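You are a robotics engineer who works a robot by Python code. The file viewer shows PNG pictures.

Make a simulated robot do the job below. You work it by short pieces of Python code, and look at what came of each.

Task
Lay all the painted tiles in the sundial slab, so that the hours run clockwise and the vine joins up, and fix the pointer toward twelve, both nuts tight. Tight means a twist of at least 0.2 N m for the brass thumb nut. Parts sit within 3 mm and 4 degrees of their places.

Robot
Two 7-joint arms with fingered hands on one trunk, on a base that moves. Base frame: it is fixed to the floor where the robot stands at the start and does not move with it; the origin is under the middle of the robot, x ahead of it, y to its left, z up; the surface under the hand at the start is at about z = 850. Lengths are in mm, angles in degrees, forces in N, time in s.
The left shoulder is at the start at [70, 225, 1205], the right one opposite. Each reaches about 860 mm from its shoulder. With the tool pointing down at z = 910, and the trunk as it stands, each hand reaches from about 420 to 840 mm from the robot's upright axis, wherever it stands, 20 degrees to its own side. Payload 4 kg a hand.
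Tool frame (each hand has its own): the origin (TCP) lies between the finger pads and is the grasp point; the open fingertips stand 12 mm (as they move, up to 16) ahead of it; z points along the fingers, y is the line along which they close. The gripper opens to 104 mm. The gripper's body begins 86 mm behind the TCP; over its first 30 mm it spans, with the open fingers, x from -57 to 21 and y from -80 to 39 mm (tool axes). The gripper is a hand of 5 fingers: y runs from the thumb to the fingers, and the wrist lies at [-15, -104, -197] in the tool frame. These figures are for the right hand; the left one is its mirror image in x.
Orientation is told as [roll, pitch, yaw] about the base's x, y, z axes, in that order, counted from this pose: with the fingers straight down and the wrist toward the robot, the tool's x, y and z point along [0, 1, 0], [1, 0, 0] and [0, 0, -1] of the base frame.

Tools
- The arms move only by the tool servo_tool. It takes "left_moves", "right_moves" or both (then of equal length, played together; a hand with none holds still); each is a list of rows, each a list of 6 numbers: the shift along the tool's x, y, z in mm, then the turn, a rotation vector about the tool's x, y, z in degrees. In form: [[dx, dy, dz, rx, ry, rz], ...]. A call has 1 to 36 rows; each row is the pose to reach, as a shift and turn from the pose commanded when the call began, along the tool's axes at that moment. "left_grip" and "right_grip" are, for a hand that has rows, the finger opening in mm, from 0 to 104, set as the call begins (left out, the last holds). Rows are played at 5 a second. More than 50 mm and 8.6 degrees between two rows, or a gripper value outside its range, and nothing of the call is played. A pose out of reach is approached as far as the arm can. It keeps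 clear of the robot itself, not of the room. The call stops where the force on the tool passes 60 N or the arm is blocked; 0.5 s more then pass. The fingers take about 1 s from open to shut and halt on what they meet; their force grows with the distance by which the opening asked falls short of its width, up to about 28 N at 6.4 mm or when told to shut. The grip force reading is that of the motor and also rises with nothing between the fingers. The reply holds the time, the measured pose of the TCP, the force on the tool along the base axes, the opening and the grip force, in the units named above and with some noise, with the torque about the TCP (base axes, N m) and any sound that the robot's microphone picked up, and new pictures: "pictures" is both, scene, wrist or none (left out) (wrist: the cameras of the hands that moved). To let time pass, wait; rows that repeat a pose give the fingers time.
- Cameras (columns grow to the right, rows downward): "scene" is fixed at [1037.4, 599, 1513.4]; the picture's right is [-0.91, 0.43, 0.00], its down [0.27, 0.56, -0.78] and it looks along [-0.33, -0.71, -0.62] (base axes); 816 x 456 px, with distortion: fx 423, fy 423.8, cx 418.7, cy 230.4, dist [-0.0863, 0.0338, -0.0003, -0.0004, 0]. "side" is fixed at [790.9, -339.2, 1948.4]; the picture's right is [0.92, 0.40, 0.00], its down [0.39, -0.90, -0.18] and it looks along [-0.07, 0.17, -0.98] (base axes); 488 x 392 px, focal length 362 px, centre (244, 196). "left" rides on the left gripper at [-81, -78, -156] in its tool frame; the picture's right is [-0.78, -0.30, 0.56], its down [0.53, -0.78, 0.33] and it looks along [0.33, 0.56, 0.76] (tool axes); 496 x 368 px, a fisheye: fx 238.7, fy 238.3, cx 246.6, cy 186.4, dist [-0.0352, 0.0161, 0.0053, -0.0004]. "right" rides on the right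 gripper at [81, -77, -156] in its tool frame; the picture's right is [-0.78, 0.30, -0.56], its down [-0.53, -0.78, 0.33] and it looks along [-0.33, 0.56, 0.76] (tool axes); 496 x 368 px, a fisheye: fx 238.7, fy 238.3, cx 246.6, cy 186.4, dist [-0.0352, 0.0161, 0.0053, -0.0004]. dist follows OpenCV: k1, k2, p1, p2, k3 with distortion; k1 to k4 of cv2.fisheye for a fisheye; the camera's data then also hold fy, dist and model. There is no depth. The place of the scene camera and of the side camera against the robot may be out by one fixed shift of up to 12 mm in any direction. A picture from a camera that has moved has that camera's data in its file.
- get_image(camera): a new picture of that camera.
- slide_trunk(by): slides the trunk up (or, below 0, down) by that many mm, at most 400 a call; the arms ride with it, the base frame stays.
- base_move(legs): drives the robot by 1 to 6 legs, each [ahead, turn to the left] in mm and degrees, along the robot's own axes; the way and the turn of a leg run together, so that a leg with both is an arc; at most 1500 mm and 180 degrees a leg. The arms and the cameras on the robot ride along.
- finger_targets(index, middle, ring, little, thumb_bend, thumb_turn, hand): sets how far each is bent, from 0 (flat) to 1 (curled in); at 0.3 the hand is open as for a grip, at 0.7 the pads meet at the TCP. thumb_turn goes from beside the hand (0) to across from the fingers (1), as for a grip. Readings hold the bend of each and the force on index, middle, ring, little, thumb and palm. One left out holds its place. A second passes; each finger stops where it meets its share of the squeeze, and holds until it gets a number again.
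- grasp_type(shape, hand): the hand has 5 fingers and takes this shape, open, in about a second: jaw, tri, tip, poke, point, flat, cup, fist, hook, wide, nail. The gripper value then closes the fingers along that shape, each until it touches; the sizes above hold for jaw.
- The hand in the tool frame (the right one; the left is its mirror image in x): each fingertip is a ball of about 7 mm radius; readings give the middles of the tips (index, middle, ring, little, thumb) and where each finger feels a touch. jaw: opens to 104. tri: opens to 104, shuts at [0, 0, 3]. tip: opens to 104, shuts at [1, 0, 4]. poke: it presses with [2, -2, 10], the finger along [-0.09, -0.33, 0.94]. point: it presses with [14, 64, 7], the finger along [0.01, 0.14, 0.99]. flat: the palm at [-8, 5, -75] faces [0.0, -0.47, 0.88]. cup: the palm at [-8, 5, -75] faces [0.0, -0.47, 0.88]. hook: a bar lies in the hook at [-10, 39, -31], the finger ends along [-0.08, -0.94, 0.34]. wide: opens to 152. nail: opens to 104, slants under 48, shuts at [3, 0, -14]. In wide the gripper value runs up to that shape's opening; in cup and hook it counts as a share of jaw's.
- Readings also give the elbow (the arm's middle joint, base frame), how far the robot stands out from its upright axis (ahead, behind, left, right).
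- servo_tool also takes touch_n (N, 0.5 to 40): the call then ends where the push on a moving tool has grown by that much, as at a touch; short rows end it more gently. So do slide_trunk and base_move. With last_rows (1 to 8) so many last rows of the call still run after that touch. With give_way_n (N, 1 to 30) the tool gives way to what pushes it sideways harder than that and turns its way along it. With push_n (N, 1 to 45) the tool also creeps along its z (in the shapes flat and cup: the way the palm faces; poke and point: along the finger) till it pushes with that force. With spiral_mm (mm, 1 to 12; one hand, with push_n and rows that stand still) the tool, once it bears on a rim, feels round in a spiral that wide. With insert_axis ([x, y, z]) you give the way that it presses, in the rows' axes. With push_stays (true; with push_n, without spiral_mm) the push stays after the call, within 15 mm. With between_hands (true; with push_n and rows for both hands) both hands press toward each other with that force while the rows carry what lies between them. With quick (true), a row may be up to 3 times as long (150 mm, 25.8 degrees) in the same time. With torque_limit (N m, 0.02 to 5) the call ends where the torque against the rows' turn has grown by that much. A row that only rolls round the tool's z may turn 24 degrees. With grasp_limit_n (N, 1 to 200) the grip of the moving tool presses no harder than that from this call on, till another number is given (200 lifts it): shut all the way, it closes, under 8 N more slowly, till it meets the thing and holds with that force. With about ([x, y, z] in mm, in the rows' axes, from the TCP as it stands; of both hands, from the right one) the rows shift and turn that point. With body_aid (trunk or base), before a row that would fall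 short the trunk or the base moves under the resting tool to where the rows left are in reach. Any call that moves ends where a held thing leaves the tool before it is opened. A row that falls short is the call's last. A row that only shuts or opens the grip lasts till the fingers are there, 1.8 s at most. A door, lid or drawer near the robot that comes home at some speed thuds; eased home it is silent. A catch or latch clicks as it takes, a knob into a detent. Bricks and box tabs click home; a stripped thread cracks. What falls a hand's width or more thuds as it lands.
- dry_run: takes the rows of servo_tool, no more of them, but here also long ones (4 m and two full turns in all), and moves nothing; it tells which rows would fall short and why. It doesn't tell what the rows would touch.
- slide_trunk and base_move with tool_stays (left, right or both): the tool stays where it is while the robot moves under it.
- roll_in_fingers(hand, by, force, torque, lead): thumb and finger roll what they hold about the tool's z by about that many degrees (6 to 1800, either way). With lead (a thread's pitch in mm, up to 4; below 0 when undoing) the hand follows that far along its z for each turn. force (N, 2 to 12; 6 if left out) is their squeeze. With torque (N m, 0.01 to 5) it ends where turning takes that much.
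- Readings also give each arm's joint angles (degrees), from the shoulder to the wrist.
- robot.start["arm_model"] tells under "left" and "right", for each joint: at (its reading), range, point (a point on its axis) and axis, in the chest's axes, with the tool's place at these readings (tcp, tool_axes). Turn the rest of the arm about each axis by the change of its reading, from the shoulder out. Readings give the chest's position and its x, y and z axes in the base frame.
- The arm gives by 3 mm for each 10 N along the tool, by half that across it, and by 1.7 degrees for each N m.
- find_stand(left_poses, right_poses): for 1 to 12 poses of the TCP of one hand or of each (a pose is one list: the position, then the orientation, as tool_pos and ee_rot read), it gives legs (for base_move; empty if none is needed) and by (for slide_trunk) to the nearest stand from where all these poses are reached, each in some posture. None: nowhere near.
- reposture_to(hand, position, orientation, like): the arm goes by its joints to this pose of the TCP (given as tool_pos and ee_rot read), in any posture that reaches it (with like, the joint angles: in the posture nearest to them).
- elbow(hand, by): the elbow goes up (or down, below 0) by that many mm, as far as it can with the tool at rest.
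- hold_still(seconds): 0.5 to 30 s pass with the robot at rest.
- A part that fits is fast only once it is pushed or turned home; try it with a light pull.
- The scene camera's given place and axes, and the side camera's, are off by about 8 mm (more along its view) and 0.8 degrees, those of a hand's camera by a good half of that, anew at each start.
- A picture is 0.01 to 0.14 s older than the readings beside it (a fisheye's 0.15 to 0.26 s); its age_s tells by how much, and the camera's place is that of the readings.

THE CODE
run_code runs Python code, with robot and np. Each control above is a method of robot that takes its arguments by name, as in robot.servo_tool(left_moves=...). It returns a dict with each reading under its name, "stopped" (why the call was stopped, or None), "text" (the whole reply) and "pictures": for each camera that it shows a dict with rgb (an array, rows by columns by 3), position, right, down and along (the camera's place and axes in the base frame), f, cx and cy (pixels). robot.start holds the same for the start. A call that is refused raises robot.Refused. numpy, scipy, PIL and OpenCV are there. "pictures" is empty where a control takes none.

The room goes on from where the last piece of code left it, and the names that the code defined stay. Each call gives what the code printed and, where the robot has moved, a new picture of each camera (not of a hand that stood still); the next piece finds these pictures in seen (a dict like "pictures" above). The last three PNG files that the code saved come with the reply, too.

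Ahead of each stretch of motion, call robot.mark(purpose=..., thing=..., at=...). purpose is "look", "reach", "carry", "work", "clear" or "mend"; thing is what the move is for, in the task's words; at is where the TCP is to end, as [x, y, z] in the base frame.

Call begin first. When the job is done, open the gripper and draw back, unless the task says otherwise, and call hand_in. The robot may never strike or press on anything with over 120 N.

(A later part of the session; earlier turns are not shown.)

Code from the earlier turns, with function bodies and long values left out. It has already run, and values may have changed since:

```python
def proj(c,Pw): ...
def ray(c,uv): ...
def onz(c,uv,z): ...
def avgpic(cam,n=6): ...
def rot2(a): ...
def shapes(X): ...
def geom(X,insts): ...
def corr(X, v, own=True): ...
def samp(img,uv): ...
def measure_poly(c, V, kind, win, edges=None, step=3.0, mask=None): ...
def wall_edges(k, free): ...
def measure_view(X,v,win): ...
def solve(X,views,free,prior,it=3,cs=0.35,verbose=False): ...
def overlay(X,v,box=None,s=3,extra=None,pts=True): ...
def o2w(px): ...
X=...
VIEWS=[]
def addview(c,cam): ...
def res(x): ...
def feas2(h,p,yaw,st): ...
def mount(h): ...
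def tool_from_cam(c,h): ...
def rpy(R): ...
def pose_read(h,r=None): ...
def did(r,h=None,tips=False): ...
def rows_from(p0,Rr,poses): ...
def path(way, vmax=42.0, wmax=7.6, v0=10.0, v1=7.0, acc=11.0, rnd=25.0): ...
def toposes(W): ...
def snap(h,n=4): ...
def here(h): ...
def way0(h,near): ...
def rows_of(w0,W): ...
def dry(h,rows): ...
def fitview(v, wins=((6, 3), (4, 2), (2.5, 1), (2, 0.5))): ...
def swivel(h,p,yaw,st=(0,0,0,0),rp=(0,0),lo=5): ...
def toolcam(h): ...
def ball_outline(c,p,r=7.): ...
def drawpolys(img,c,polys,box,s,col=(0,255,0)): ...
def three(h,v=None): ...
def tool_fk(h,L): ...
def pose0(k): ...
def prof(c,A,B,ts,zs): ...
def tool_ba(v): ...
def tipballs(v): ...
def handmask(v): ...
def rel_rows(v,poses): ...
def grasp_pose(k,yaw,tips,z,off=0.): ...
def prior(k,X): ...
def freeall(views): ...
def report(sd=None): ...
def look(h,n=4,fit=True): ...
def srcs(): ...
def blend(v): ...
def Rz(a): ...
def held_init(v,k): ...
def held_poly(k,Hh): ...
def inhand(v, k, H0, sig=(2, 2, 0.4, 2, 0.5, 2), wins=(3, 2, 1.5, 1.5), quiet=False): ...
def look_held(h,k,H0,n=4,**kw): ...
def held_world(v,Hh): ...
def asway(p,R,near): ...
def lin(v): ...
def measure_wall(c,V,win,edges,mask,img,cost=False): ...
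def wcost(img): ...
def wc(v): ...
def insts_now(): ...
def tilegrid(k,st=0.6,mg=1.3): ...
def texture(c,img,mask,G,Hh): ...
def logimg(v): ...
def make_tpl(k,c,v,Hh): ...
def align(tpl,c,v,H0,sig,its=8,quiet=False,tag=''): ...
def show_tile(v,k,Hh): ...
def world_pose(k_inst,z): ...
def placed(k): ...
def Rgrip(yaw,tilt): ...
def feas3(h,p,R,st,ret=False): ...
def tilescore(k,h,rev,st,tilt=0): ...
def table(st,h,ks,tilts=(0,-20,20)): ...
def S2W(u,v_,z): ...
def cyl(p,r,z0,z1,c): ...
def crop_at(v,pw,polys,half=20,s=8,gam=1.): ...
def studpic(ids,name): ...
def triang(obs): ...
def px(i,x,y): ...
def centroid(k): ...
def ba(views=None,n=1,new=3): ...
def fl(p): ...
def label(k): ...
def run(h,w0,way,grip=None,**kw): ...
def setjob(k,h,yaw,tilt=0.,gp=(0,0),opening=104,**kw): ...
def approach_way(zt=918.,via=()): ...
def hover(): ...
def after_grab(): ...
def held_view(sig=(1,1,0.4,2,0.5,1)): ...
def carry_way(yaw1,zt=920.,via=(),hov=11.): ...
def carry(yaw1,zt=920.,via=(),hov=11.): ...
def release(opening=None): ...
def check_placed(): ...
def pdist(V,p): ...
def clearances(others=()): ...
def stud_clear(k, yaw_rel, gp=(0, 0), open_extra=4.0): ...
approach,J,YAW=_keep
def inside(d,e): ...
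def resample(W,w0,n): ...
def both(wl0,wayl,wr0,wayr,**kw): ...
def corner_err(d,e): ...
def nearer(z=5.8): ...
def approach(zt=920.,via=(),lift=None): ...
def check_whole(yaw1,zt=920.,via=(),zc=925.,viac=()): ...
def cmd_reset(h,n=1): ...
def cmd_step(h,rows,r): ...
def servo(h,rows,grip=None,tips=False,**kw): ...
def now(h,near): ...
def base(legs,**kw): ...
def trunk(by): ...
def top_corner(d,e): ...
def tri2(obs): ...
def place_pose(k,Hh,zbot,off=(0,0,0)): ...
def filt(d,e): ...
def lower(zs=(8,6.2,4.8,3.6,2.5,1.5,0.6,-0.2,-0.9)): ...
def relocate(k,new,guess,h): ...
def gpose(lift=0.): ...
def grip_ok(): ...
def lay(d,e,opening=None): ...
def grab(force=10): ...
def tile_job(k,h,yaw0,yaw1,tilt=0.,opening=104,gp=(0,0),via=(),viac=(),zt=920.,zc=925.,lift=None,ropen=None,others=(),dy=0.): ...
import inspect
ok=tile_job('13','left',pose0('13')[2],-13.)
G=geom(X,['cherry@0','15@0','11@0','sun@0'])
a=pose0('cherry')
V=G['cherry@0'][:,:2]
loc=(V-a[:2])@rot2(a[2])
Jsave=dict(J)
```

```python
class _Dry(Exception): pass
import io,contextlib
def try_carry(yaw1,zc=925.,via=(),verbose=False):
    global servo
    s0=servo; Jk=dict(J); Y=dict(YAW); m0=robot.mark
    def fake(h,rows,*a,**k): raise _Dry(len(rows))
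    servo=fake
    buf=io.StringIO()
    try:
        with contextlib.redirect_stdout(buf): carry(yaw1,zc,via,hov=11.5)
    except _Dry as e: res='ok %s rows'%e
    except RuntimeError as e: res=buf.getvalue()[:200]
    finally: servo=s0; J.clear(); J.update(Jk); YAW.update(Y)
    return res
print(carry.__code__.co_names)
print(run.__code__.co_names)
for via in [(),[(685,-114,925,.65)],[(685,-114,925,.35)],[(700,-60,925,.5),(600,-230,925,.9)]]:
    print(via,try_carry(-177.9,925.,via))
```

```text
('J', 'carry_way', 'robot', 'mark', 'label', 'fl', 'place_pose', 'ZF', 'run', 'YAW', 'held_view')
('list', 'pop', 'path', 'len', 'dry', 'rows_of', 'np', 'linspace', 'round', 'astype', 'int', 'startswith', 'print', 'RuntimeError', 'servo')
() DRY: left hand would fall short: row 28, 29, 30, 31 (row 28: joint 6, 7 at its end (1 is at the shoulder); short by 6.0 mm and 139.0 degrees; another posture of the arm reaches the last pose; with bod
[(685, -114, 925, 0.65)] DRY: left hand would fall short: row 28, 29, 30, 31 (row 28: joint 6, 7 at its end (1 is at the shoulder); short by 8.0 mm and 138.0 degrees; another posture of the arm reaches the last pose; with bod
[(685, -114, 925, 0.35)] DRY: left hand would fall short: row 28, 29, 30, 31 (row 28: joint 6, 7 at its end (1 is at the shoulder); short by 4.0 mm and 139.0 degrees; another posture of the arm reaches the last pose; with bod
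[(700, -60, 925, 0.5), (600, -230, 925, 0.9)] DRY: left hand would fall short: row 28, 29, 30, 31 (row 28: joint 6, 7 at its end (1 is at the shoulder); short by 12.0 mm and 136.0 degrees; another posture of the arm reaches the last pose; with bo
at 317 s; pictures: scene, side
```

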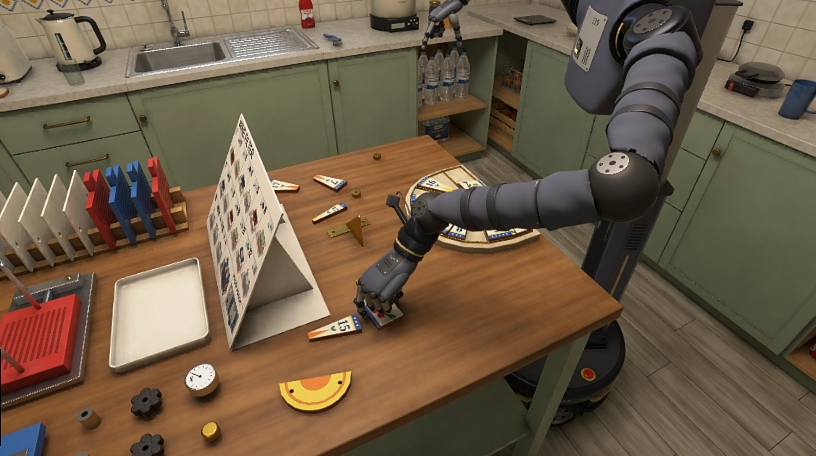

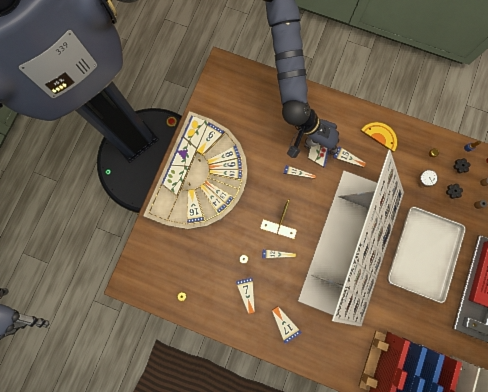

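```python
if '_rows_of0' not in globals(): _rows_of0=rows_of
def unwrap_rows(rows):
    rows=[list(map(float,r)) for r in rows]; prev=np.zeros(3)
    for r in rows:
        v=np.array(r[3:]); n=np.linalg.norm(v)
        if n>90:
            alt=v/n*(n-360)
            if np.linalg.norm(alt-prev)<np.linalg.norm(v-prev): v=alt
        r[3:]=v.tolist(); prev=v
    return rows
def rows_of(w0,W): return unwrap_rows(_rows_of0(w0,W))
print(try_carry(-177.9,925.,()))
import inspect
out=carry_way(-177.9,925.,(),11.5) if True else None
print(out)
```

```text
ok 31 rows
(array([869.67447679,  57.90497021, 860.90229239,  -0.34402012,   0.03147634,   9.30610446]), [array([869.67447679,  57.90497021, 925.        ,  -0.34402012,   0.03147634,   9.30610446]), array([ 501.19147926, -288.50568807,  920.        ,   -0.18415626,   -0.46788824, -177.58718082]), array([ 501.19147926, -288.50568807,  892.39762125,   -0.18415626,   -0.46788824, -177.58718082])])
at 317 s; pictures: scene, side
```

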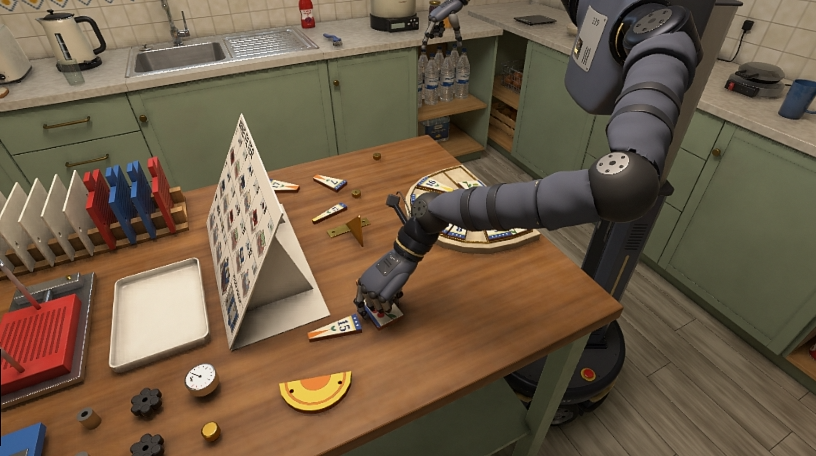

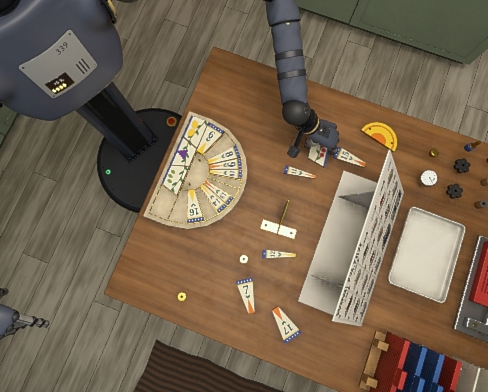

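```python
d,e=carry(-177.9,925.,(),hov=11.5); ok=lay(d,e,None); print(ok)
```

```text
t=324.5 left pos [501.2, -289.0, 891.6] rot [-0.4, -0.3, -177.3] F [0.0, 0.9, -2.5] gap 50.4 ff [9.6, 0.1, 0.0, 0.0, 9.6, 0.0] | stopped: None
   rows 31 q [67.2, 10.8, -97.7, 78.9, 108.6, -71.4, -90.7] elbow [634.5, -4.1, 1180.0]
   pattern fit: change [ 0.14 -0.06 -0.05 -0.55 -0.03  0.23] ncc 0.990 n 8414
view 75 [-0.21  1.49 -0.65  0.16 -0.06 -0.04] (561, 0.17)
   tile cherry vs cell: along 0.27 across -0.64 height 10.90 yaw 0.45 tilt -0.1 -0.5
t=329.4 left pos [502.3, -287.9, 883.2] rot [-0.5, -0.6, -177.8] F [0.1, 1.0, 0.1] gap 50.4 ff [9.2, 0.0, 0.0, 0.0, 9.6, 0.0] | stopped: stopped in row 9 (left hand): the force on the tool changed by as much as was asked; the commanded pose now lies on the row's line, as far along as the tool got
   pattern fit: change [ 0.5   0.43  0.02 -0.37  0.07  0.63] ncc 0.989 n 8460
view 76 [-1.17  0.35  0.01 -0.02 -0.02  0.05] (549, 0.16)
   tile cherry vs cell: along 0.60 across 0.09 height 3.17 yaw 0.35 tilt 0.5 -0.0
   worst corner 0.84 highest 3.43
t=331.4 left pos [502.2, -288.2, 883.3] rot [-0.6, -0.8, -177.8] F [0.1, 0.4, 0.2] gap 63.7 ff [0.1, 0.0, 0.0, 0.0, 0.0, 0.0] | stopped: None
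view 77 [-1.1   0.21 -0.   -0.   -0.04  0.04] (552, 0.13)
   pattern fit: change [ 0.6  -0.12  1.17  0.3  -0.31  0.07] ncc 0.989 n 9078
   tile cherry vs cell: along 0.60 across -0.12 height 1.17 yaw 0.07 tilt -0.3 0.3
True
at 332 s; pictures: scene, left, side, held.png, placed.png
```

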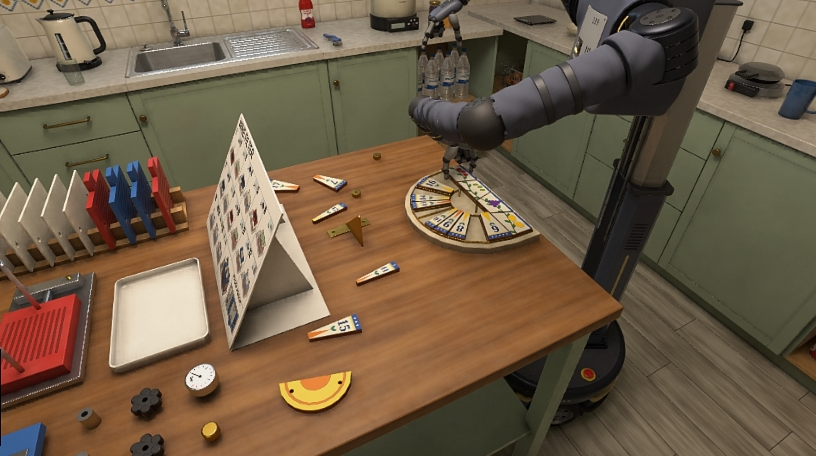

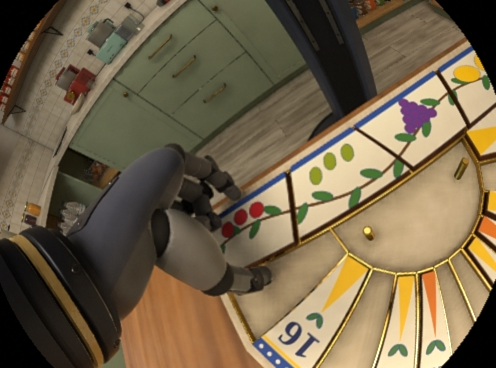

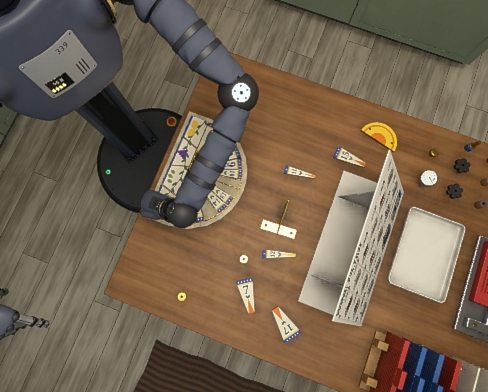

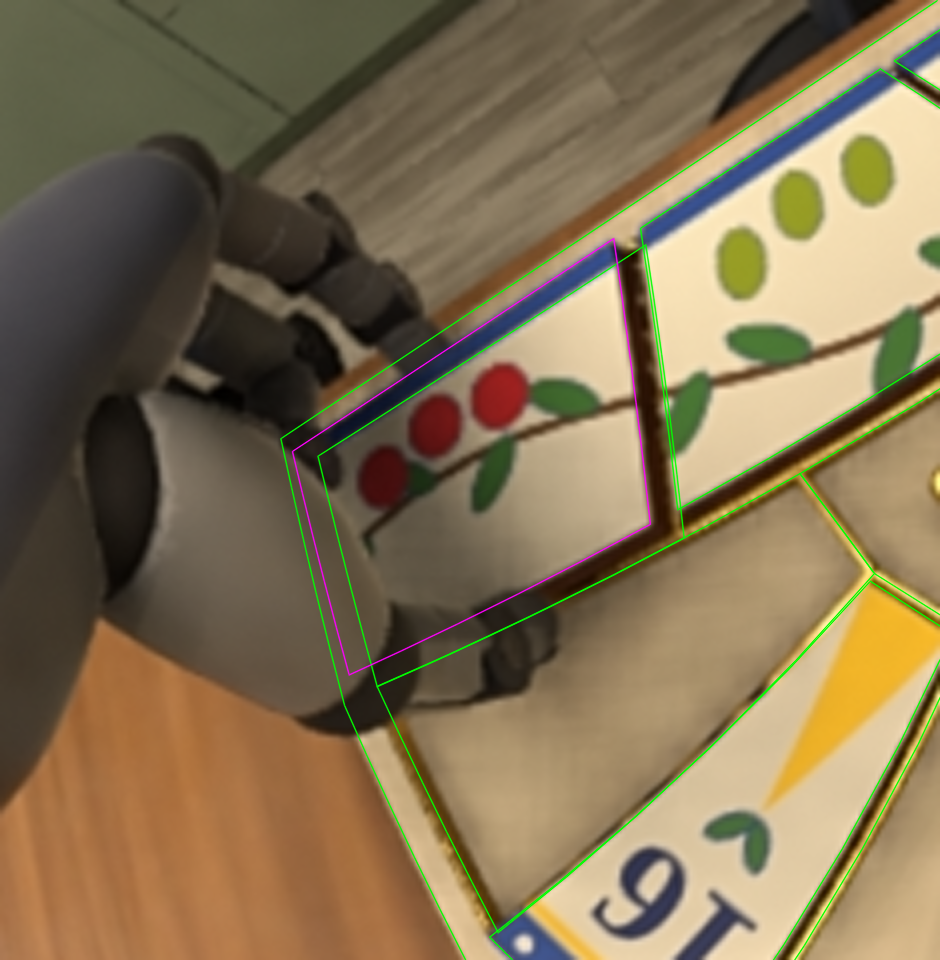

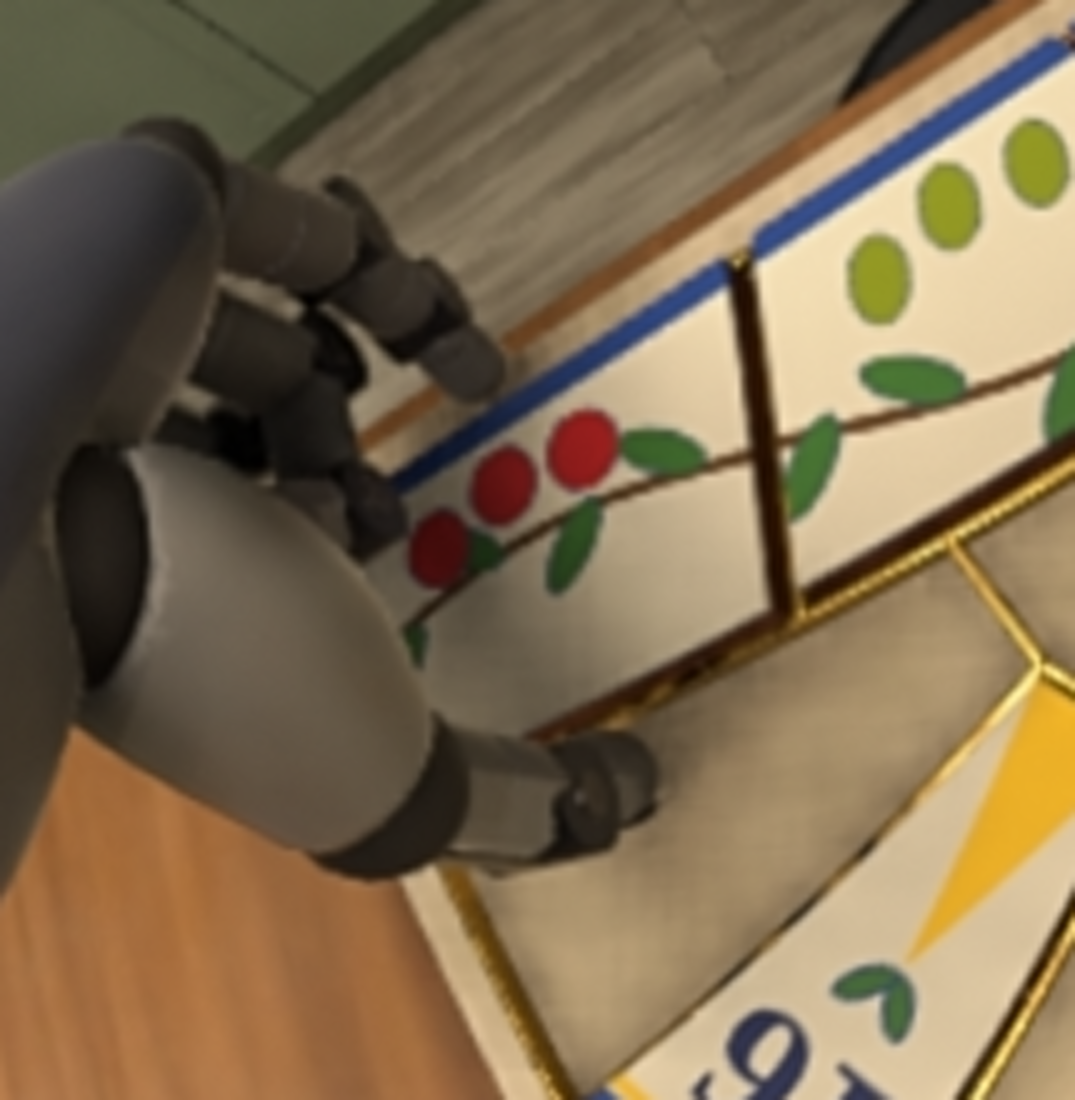

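```python
Jsave=dict(J)
setjob('11','left',pose0('11')[2]+180,0.,(0,0),104,dy=0)
via=[(720,-45,920,.62)]; viac=[(740,-50,925,.35)]
w0,way=approach_way(920.,via); print(np.round(w0,1),np.round(way,1))
check_whole(-172.7,920.,via,925.,viac)
J.update(Jsave)
ok=tile_job('11','left',pose0('11')[2]+180,-172.7,via=via,viac=viac); print(ok)
```

```text
[ 501.4 -288.1  883.2   -0.7   -0.6 -177.8] [[ 501.4 -288.1  920.    -0.7   -0.6 -177.8]
 [ 720.   -45.   920.    -0.3   -0.2  -62.3]
 [ 842.4  -33.7  912.     0.     0.     8.4]
 [ 842.4  -33.7  880.8    0.     0.     8.4]]
t=335.5 left pos [500.9, -288.2, 903.5] rot [-0.5, -0.7, -177.7] F [0.0, 0.7, -0.2] gap 63.8 ff [0.0, 0.1, 0.0, 0.1, 0.1, 0.1] | stopped: None
t=342.1 left pos [842.3, -34.3, 881.8] rot [0.1, 0.1, 8.6] F [0.2, -0.2, -1.3] gap 96.0 ff [0.0, 0.0, 0.1, 0.0, 0.1, 0.0] | stopped: None
   rows 30 q [53.8, 51.5, -79.9, 92.5, 27.5, -68.6, 90.6] elbow [614.8, 234.0, 1179.8]
view 78 [-0.55  0.99  0.01  0.06  0.12  0.03] (125, 0.13)
   hover: tile [ 842.36  -34.45 -171.62] moved [ 0.01 -0.02 -0.01] good edge pts 66 of 66 to go [-0.6   1.05 20.26]
   tips [ 0.  58.6  2. ] [  0.2 -59.    0.7] clearance index/thumb {'11': (np.float64(3.6), np.float64(2.7))} ball z 858.8 860.1
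   track-seen [ 0.9 -0.5  0.5]
t=346.3 left pos [842.3, -33.7, 861.8] rot [0.0, 0.1, 8.5] F [-1.2, 0.1, 0.1] gap 96.1 ff [0.2, 0.1, 0.0, 0.1, 0.0, 0.1] | stopped: None
t=347.9 left pos [842.2, -33.5, 862.2] rot [0.1, -0.2, 8.5] F [0.2, -0.3, 0.7] gap 90.2 ff [10.2, 0.0, 0.0, 0.0, 10.2, 0.1] | stopped: None
   tips [-0.9, 56.0, 2.3] [-0.3, -52.7, 2.9]
view 79 [ 0.34 -0.05  0.67 -0.06  0.03  0.06] (55, 0.12)
   pattern fit: change [-1.28  0.17  0.02  0.22 -0.33  0.05] ncc 0.990 n 3042
   in hand [-1.16  1.52  1.61]
   tips below the top by 1.79, off line by -0.47
t=355.2 left pos [642.1, -151.1, 891.7] rot [0.3, -0.3, -172.7] F [-0.2, -0.7, 0.1] gap 89.6 ff [9.6, 0.1, 0.0, 0.0, 9.7, 0.0] | stopped: None
   rows 30 q [67.3, 33.6, -93.6, 79.2, 111.4, -79.2, -107.9] elbow [649.6, 124.4, 1194.7]
   pattern fit: change [ 0.83 -0.2   0.01  0.79  0.04 -0.3 ] ncc 0.986 n 3087
view 80 [-0.58 -1.38  0.26 -0.11  0.07  0.17] (667, 0.25)
   tile 11 vs cell: along 0.18 across -0.59 height 11.00 yaw -0.34 tilt -0.2 0.9
t=360.2 left pos [640.7, -151.0, 882.3] rot [1.1, -0.7, -172.5] F [0.9, 0.3, 1.2] gap 89.3 ff [9.3, 0.1, 0.0, 0.0, 10.2, 0.0] | stopped: stopped in row 9 (left hand): the force on the tool changed by as much as was asked; the commanded pose now lies on the row's line, as far along as the tool got
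   pattern fit: change [ 0.89  0.05  0.03  0.77 -0.07  0.08] ncc 0.986 n 3031
view 81 [-0.42 -1.21 -0.22 -0.24  0.12  0.21] (666, 0.27)
   tile 11 vs cell: along 0.31 across 0.17 height 1.76 yaw 0.07 tilt 0.4 -0.1
   worst corner 0.32 highest 2.06
t=366.2 left pos [640.5, -151.1, 882.2] rot [1.1, -0.7, -172.5] F [-0.6, 0.2, -0.2] gap 96.4 ff [0.1, 0.1, 0.1, 0.1, 0.0, 0.0] | stopped: None
view 82 [-0.45 -1.14 -0.1  -0.22  0.13  0.2 ] (660, 0.26)
   pattern fit: change [ 0.6   0.09  0.57  1.15 -0.68  0.48] ncc 0.974 n 3300
   tile 11 vs cell: along 0.60 across 0.09 height 0.57 yaw 0.47 tilt -0.7 1.2
True
at 367 s; pictures: scene, left, side, hover.png, held.png, placed.png
```

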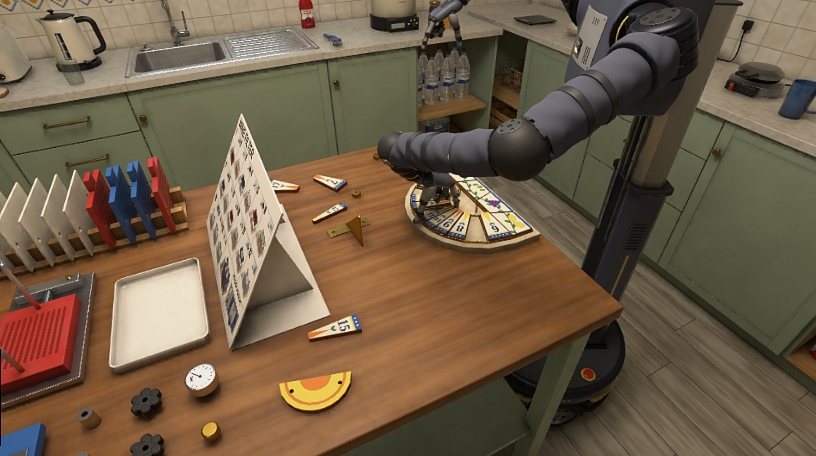

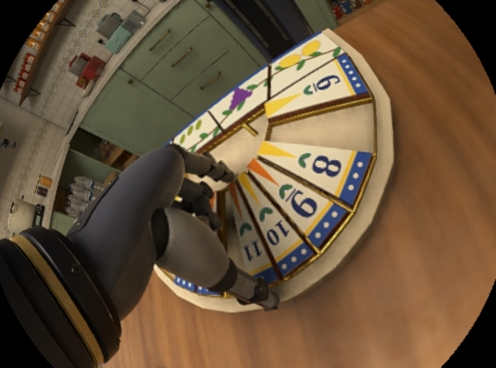

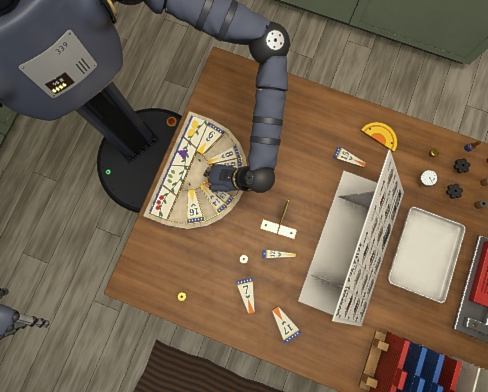

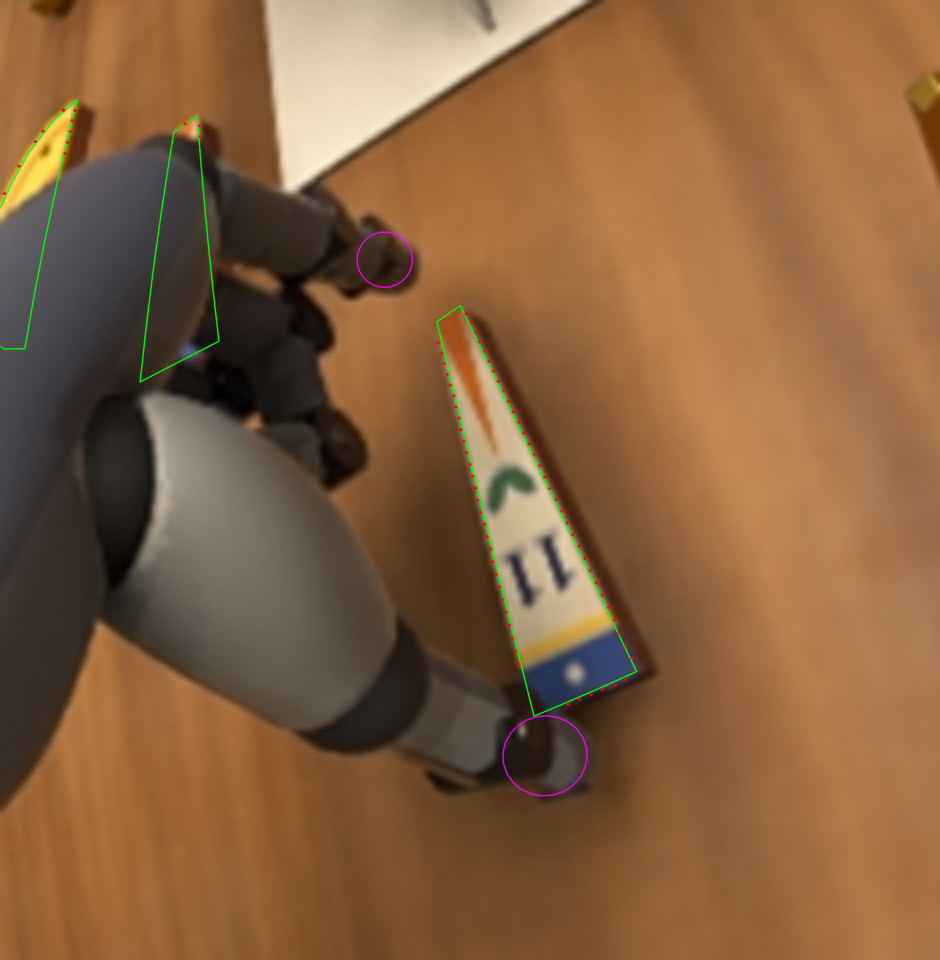

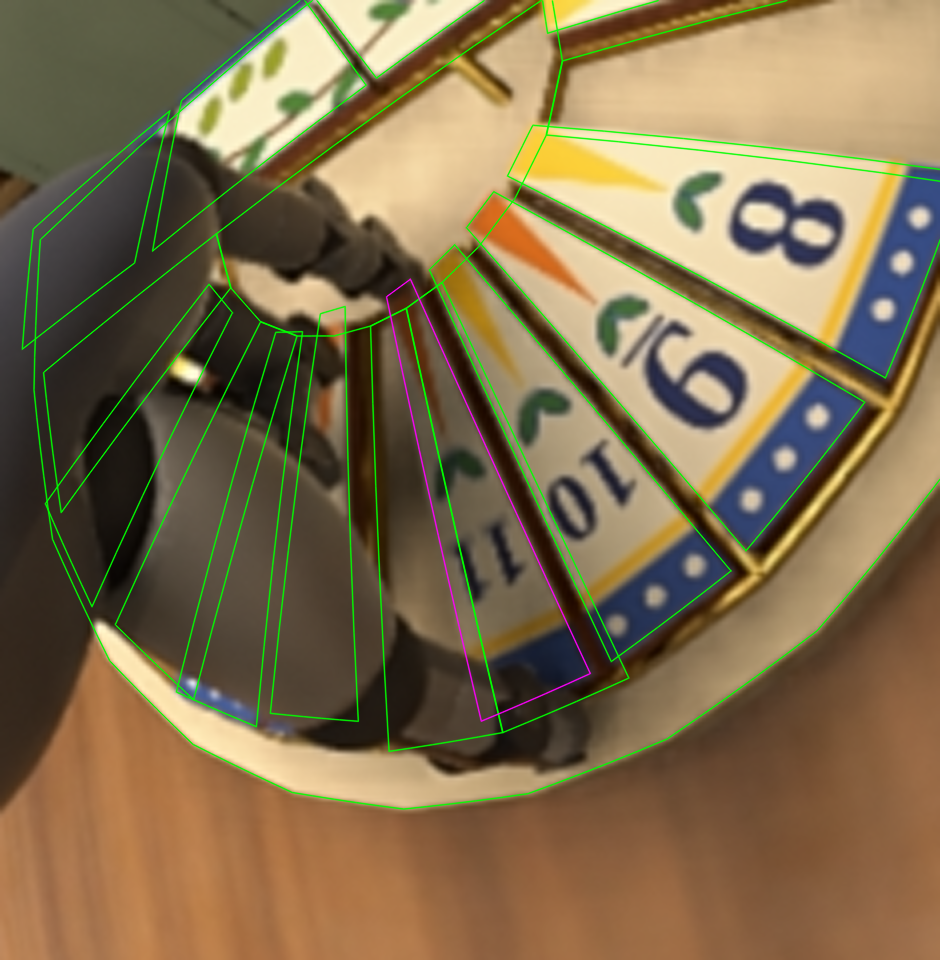

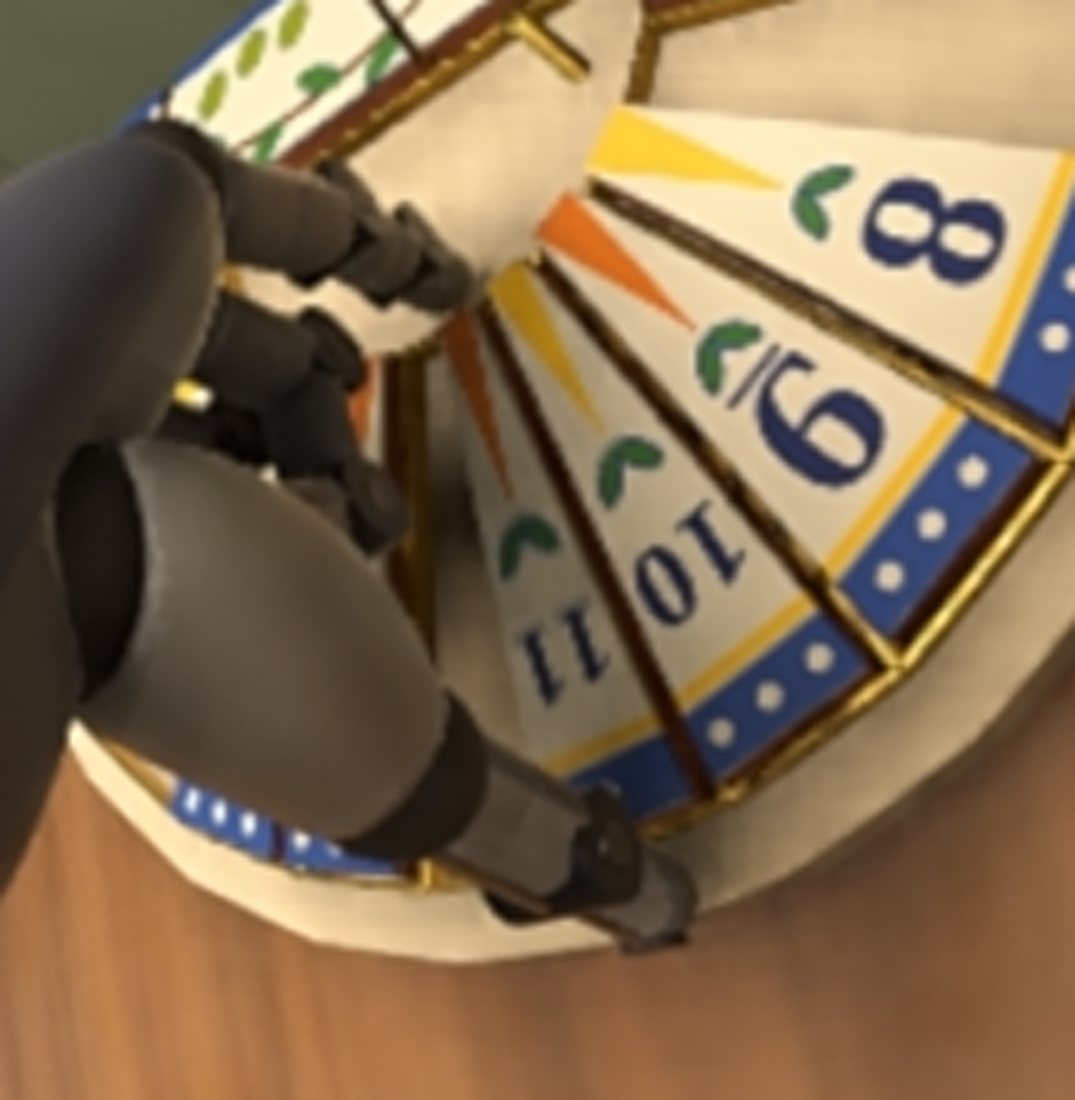

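```python
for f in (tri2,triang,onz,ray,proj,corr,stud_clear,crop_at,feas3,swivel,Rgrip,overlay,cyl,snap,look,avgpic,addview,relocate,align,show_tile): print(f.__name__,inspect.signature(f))
print(type(VIEWS),list(VIEWS)[:6] if isinstance(VIEWS,dict) else len(VIEWS))
print([(i,{k:(v if isinstance(v,(str,int,float)) else '.') for k,v in VIEWS[i].items()}) for i in (0,1,2)] if isinstance(VIEWS,list) else '')
st=(182.5,-79.3,-25.9,100)
for t in (0,10,20,-10,-20): print(t,tilescore('15','left',1,st,t),tilescore('15','left',0,st,t),tilescore('12','left',1,st,t))
```

```text
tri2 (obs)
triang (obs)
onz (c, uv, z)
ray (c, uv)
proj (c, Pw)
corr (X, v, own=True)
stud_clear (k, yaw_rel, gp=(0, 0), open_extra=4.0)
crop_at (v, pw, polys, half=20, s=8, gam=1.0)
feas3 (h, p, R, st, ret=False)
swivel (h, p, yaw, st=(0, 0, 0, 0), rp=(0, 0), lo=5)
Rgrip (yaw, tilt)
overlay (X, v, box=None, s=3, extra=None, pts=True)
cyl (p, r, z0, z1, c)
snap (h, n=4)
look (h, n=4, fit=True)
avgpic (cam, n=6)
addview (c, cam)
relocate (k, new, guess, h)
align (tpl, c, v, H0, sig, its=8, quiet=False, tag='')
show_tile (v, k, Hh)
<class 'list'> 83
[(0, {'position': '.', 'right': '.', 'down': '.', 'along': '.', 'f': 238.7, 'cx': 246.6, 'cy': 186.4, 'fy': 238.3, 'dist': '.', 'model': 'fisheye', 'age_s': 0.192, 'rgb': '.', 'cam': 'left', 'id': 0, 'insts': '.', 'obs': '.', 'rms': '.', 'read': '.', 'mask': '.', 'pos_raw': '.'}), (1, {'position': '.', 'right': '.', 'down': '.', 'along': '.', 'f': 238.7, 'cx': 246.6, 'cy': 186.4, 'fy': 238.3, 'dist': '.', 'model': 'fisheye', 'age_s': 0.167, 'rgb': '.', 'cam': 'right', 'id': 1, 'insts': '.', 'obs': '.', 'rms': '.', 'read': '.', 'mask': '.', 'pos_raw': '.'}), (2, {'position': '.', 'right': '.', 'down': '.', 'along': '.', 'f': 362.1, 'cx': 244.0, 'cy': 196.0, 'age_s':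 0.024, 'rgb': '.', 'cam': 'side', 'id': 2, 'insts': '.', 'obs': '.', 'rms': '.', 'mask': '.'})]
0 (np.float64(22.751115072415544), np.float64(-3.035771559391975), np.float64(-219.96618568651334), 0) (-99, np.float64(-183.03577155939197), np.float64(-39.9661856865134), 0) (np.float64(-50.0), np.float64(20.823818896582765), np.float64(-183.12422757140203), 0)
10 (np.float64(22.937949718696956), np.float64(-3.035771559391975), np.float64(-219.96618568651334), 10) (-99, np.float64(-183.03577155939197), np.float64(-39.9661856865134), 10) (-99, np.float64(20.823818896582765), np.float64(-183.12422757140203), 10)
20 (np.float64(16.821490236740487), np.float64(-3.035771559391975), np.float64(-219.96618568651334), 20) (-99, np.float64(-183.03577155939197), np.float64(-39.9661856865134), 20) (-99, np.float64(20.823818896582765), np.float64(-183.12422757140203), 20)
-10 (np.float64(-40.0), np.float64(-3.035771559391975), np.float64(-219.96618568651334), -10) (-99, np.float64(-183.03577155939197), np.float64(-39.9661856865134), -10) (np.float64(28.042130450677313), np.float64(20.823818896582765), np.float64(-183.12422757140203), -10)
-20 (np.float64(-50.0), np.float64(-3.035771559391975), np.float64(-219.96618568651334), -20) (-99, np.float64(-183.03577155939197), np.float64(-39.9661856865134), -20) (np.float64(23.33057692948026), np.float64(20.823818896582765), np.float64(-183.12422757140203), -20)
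at 367 s; pictures: none, as the robot has not moved
```

```python
print([(v['id'],v['cam']) for v in VIEWS if v['cam'] in('side','scene')])
vs=[v for v in VIEWS if v['cam']=='side'][-1]; vc=[v for v in VIEWS if v['cam']=='scene'][-1]
cs=corr(X,vs); cc=corr(X,vc)
def tri(obs):
    A=np.zeros((3,3)); b=np.zeros(3); L=[]
    for c,uv in obs:
        o=np.array(c['position'],float); d=np.array(ray(c,np.array(uv,float))).reshape(-1)[:3]; d=d/np.linalg.norm(d); M=np.eye(3)-np.outer(d,d); A+=M; b+=M@o; L.append((o,M))
    p=np.linalg.solve(A,b); return p,[round(float(np.linalg.norm(M@(p-o))),2) for o,M in L]
for nm,a,b in (('base',(659,631),(686,343)),('board bottom',(463,698),(808,383)),('top',(564,436),(780,303))):
    print(nm,tri([(cc,np.array(a)/2-.25),(cs,np.array(b)/2-.25)]))
Jsave=dict(J)
setjob('15','left',pose0('15')[2]-180,0.,(0,0),104,dy=0)
via=[(740,-30,920,.45)]; viac=[(770,-20,925,.4)]
w0,way=approach_way(920.,via); print(np.round(w0,1),np.round(way,1))
try: check_whole(-219.9,920.,via,925.,viac); print('ok')
except Exception as e: print(e)
J.update(Jsave)
print(stud_clear('15',180))
```

```text
[(2, 'side'), (3, 'scene'), (7, 'side'), (8, 'scene'), (22, 'side'), (23, 'scene')]
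base (array([964.62052468,  26.00488484, 845.74540579]), [0.42, 0.42])
board bottom (array([1153.28011111,   37.19193538,  856.28682695]), [1.93, 1.93])
top (array([1009.16715621,   30.25984865, 1104.04124658]), [1.61, 1.61])
[ 640.8 -150.5  882.3    1.2   -0.5 -172.6] [[ 640.8 -150.5  920.     1.2   -0.5 -172.6]
 [ 740.   -30.   920.     0.7   -0.3  -96.3]
 [ 968.    71.1  912.     0.     0.    -3. ]
 [ 968.    71.1  880.7    0.     0.    -3. ]]
ok
[(12.9, 11.0), (121.7, 138.2)]
at 369 s; pictures: scene, side
```

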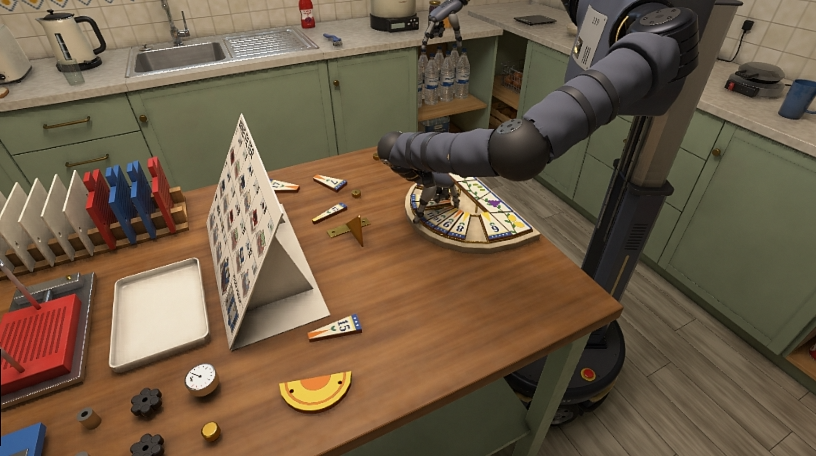

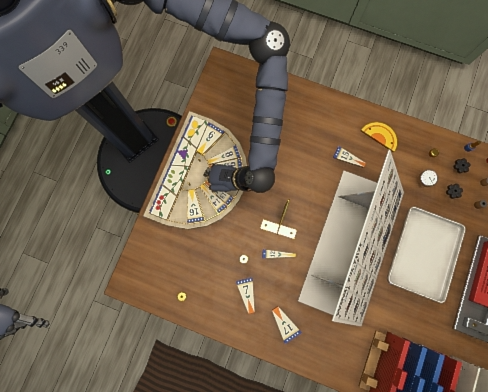

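```python
via=[(750,0,920,.48),(890,68,917,.86)]; viac=[(885,68,925,.12),(760,-10,925,.45)]
ok=tile_job('15','left',pose0('15')[2]-180,-219.9,via=via,viac=viac); print(ok)
```

```text
t=377.5 left pos [966.9, 72.0, 880.7] rot [-0.1, 0.1, -3.1] F [0.1, 0.3, 0.4] gap 96.4 ff [0.0, 0.1, 0.0, 0.0, 0.1, 0.0] | stopped: None
   rows 28 q [64.5, 53.9, -91.0, 62.1, 53.7, -36.0, 54.2] elbow [625.1, 236.0, 1214.8]
view 83 [-0.17  0.42 -0.19  0.    0.02 -0.14] (73, 0.15)
   hover: tile [967.94  70.44 176.94] moved [ 0.03 -0.01 -0.03] good edge pts 73 of 73 to go [-0.93  1.75 19.52]
   tips [ 0.  57.9  1.8] [  0.5 -60.2   0.3] clearance index/thumb {'15': (np.float64(3.2), np.float64(4.2))} ball z 858.9 860.4
   track-seen [ 1.2 -0.7  0.5]
t=381.7 left pos [968.8, 69.6, 859.4] rot [-0.1, 0.1, -3.1] F [0.1, 0.0, -0.7] gap 96.4 ff [0.0, 0.0, 0.0, 0.0, 0.0, 0.0] | stopped: None
t=383.6 left pos [968.7, 69.6, 859.8] rot [-0.1, 0.1, -3.1] F [0.6, 0.6, 1.4] gap 89.5 ff [11.7, 0.1, 0.0, 0.1, 11.4, 0.0] | stopped: None
   tips [-0.4, 51.8, 3.4] [0.7, -56.3, 2.7]
view 84 [-0.2   0.72 -0.39 -0.04 -0.02 -0.01] (3, 0.08)
   pattern fit: change [ 1.31  0.45 -0.02 -0.04 -0.16 -0.13] ncc 0.992 n 5200
   in hand [-0.26 -1.49  1.22]
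   tips below the top by 2.19, off line by 0.43
t=391.9 left pos [609.6, -236.5, 891.2] rot [0.1, 0.2, 140.1] F [-0.4, -0.6, -0.9] gap 89.4 ff [11.4, 0.0, 0.0, 0.0, 11.2, 0.1] | stopped: None
   rows 35 q [70.3, 7.0, -99.1, 61.0, 102.6, -98.3, -138.6] elbow [630.0, -23.8, 1194.8]
   pattern fit: change [ 0.13  0.37 -0.24  0.28 -0.1   0.34] ncc 0.991 n 5238
view 85 [ 0.94 -0.19 -0.77 -0.02 -0.03  0.06] (800, 0.27)
   tile 15 vs cell: along -0.22 across -0.54 height 10.82 yaw 0.37 tilt -0.3 0.1
t=397.1 left pos [610.5, -236.2, 883.2] rot [0.1, -0.3, 139.7] F [0.0, 0.1, 1.4] gap 89.5 ff [11.8, 0.0, 0.0, 0.1, 11.1, 0.0] | stopped: stopped in row 10 (left hand): the force on the tool changed by as much as was asked; the commanded pose now lies on the row's line, as far along as the tool got
   pattern fit: change [ 0.15  0.25 -0.27  0.43 -0.05  0.18] ncc 0.992 n 5226
view 86 [ 0.94  0.06 -0.49  0.01 -0.01  0.17] (804, 0.27)
   tile 15 vs cell: along 0.06 across 0.09 height 1.97 yaw -0.24 tilt 0.3 0.2
   worst corner 0.28 highest 2.24
t=403.1 left pos [610.7, -236.3, 882.9] rot [0.1, -0.3, 139.7] F [0.0, 0.1, -0.6] gap 91.5 ff [0.1, 0.1, 0.1, 0.0, 0.0, 0.0] | stopped: None
view 87 [ 0.83 -0.01 -0.31  0.    0.01  0.14] (794, 0.25)
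   pattern fit: change [-0.08 -0.05  0.78 -0.37 -0.47 -0.24] ncc 0.991 n 5476
   tile 15 vs cell: along -0.08 across -0.05 height 0.78 yaw -0.24 tilt -0.5 -0.4
True
at 404 s; pictures: scene, left, side, hover.png, held.png, placed.png
```

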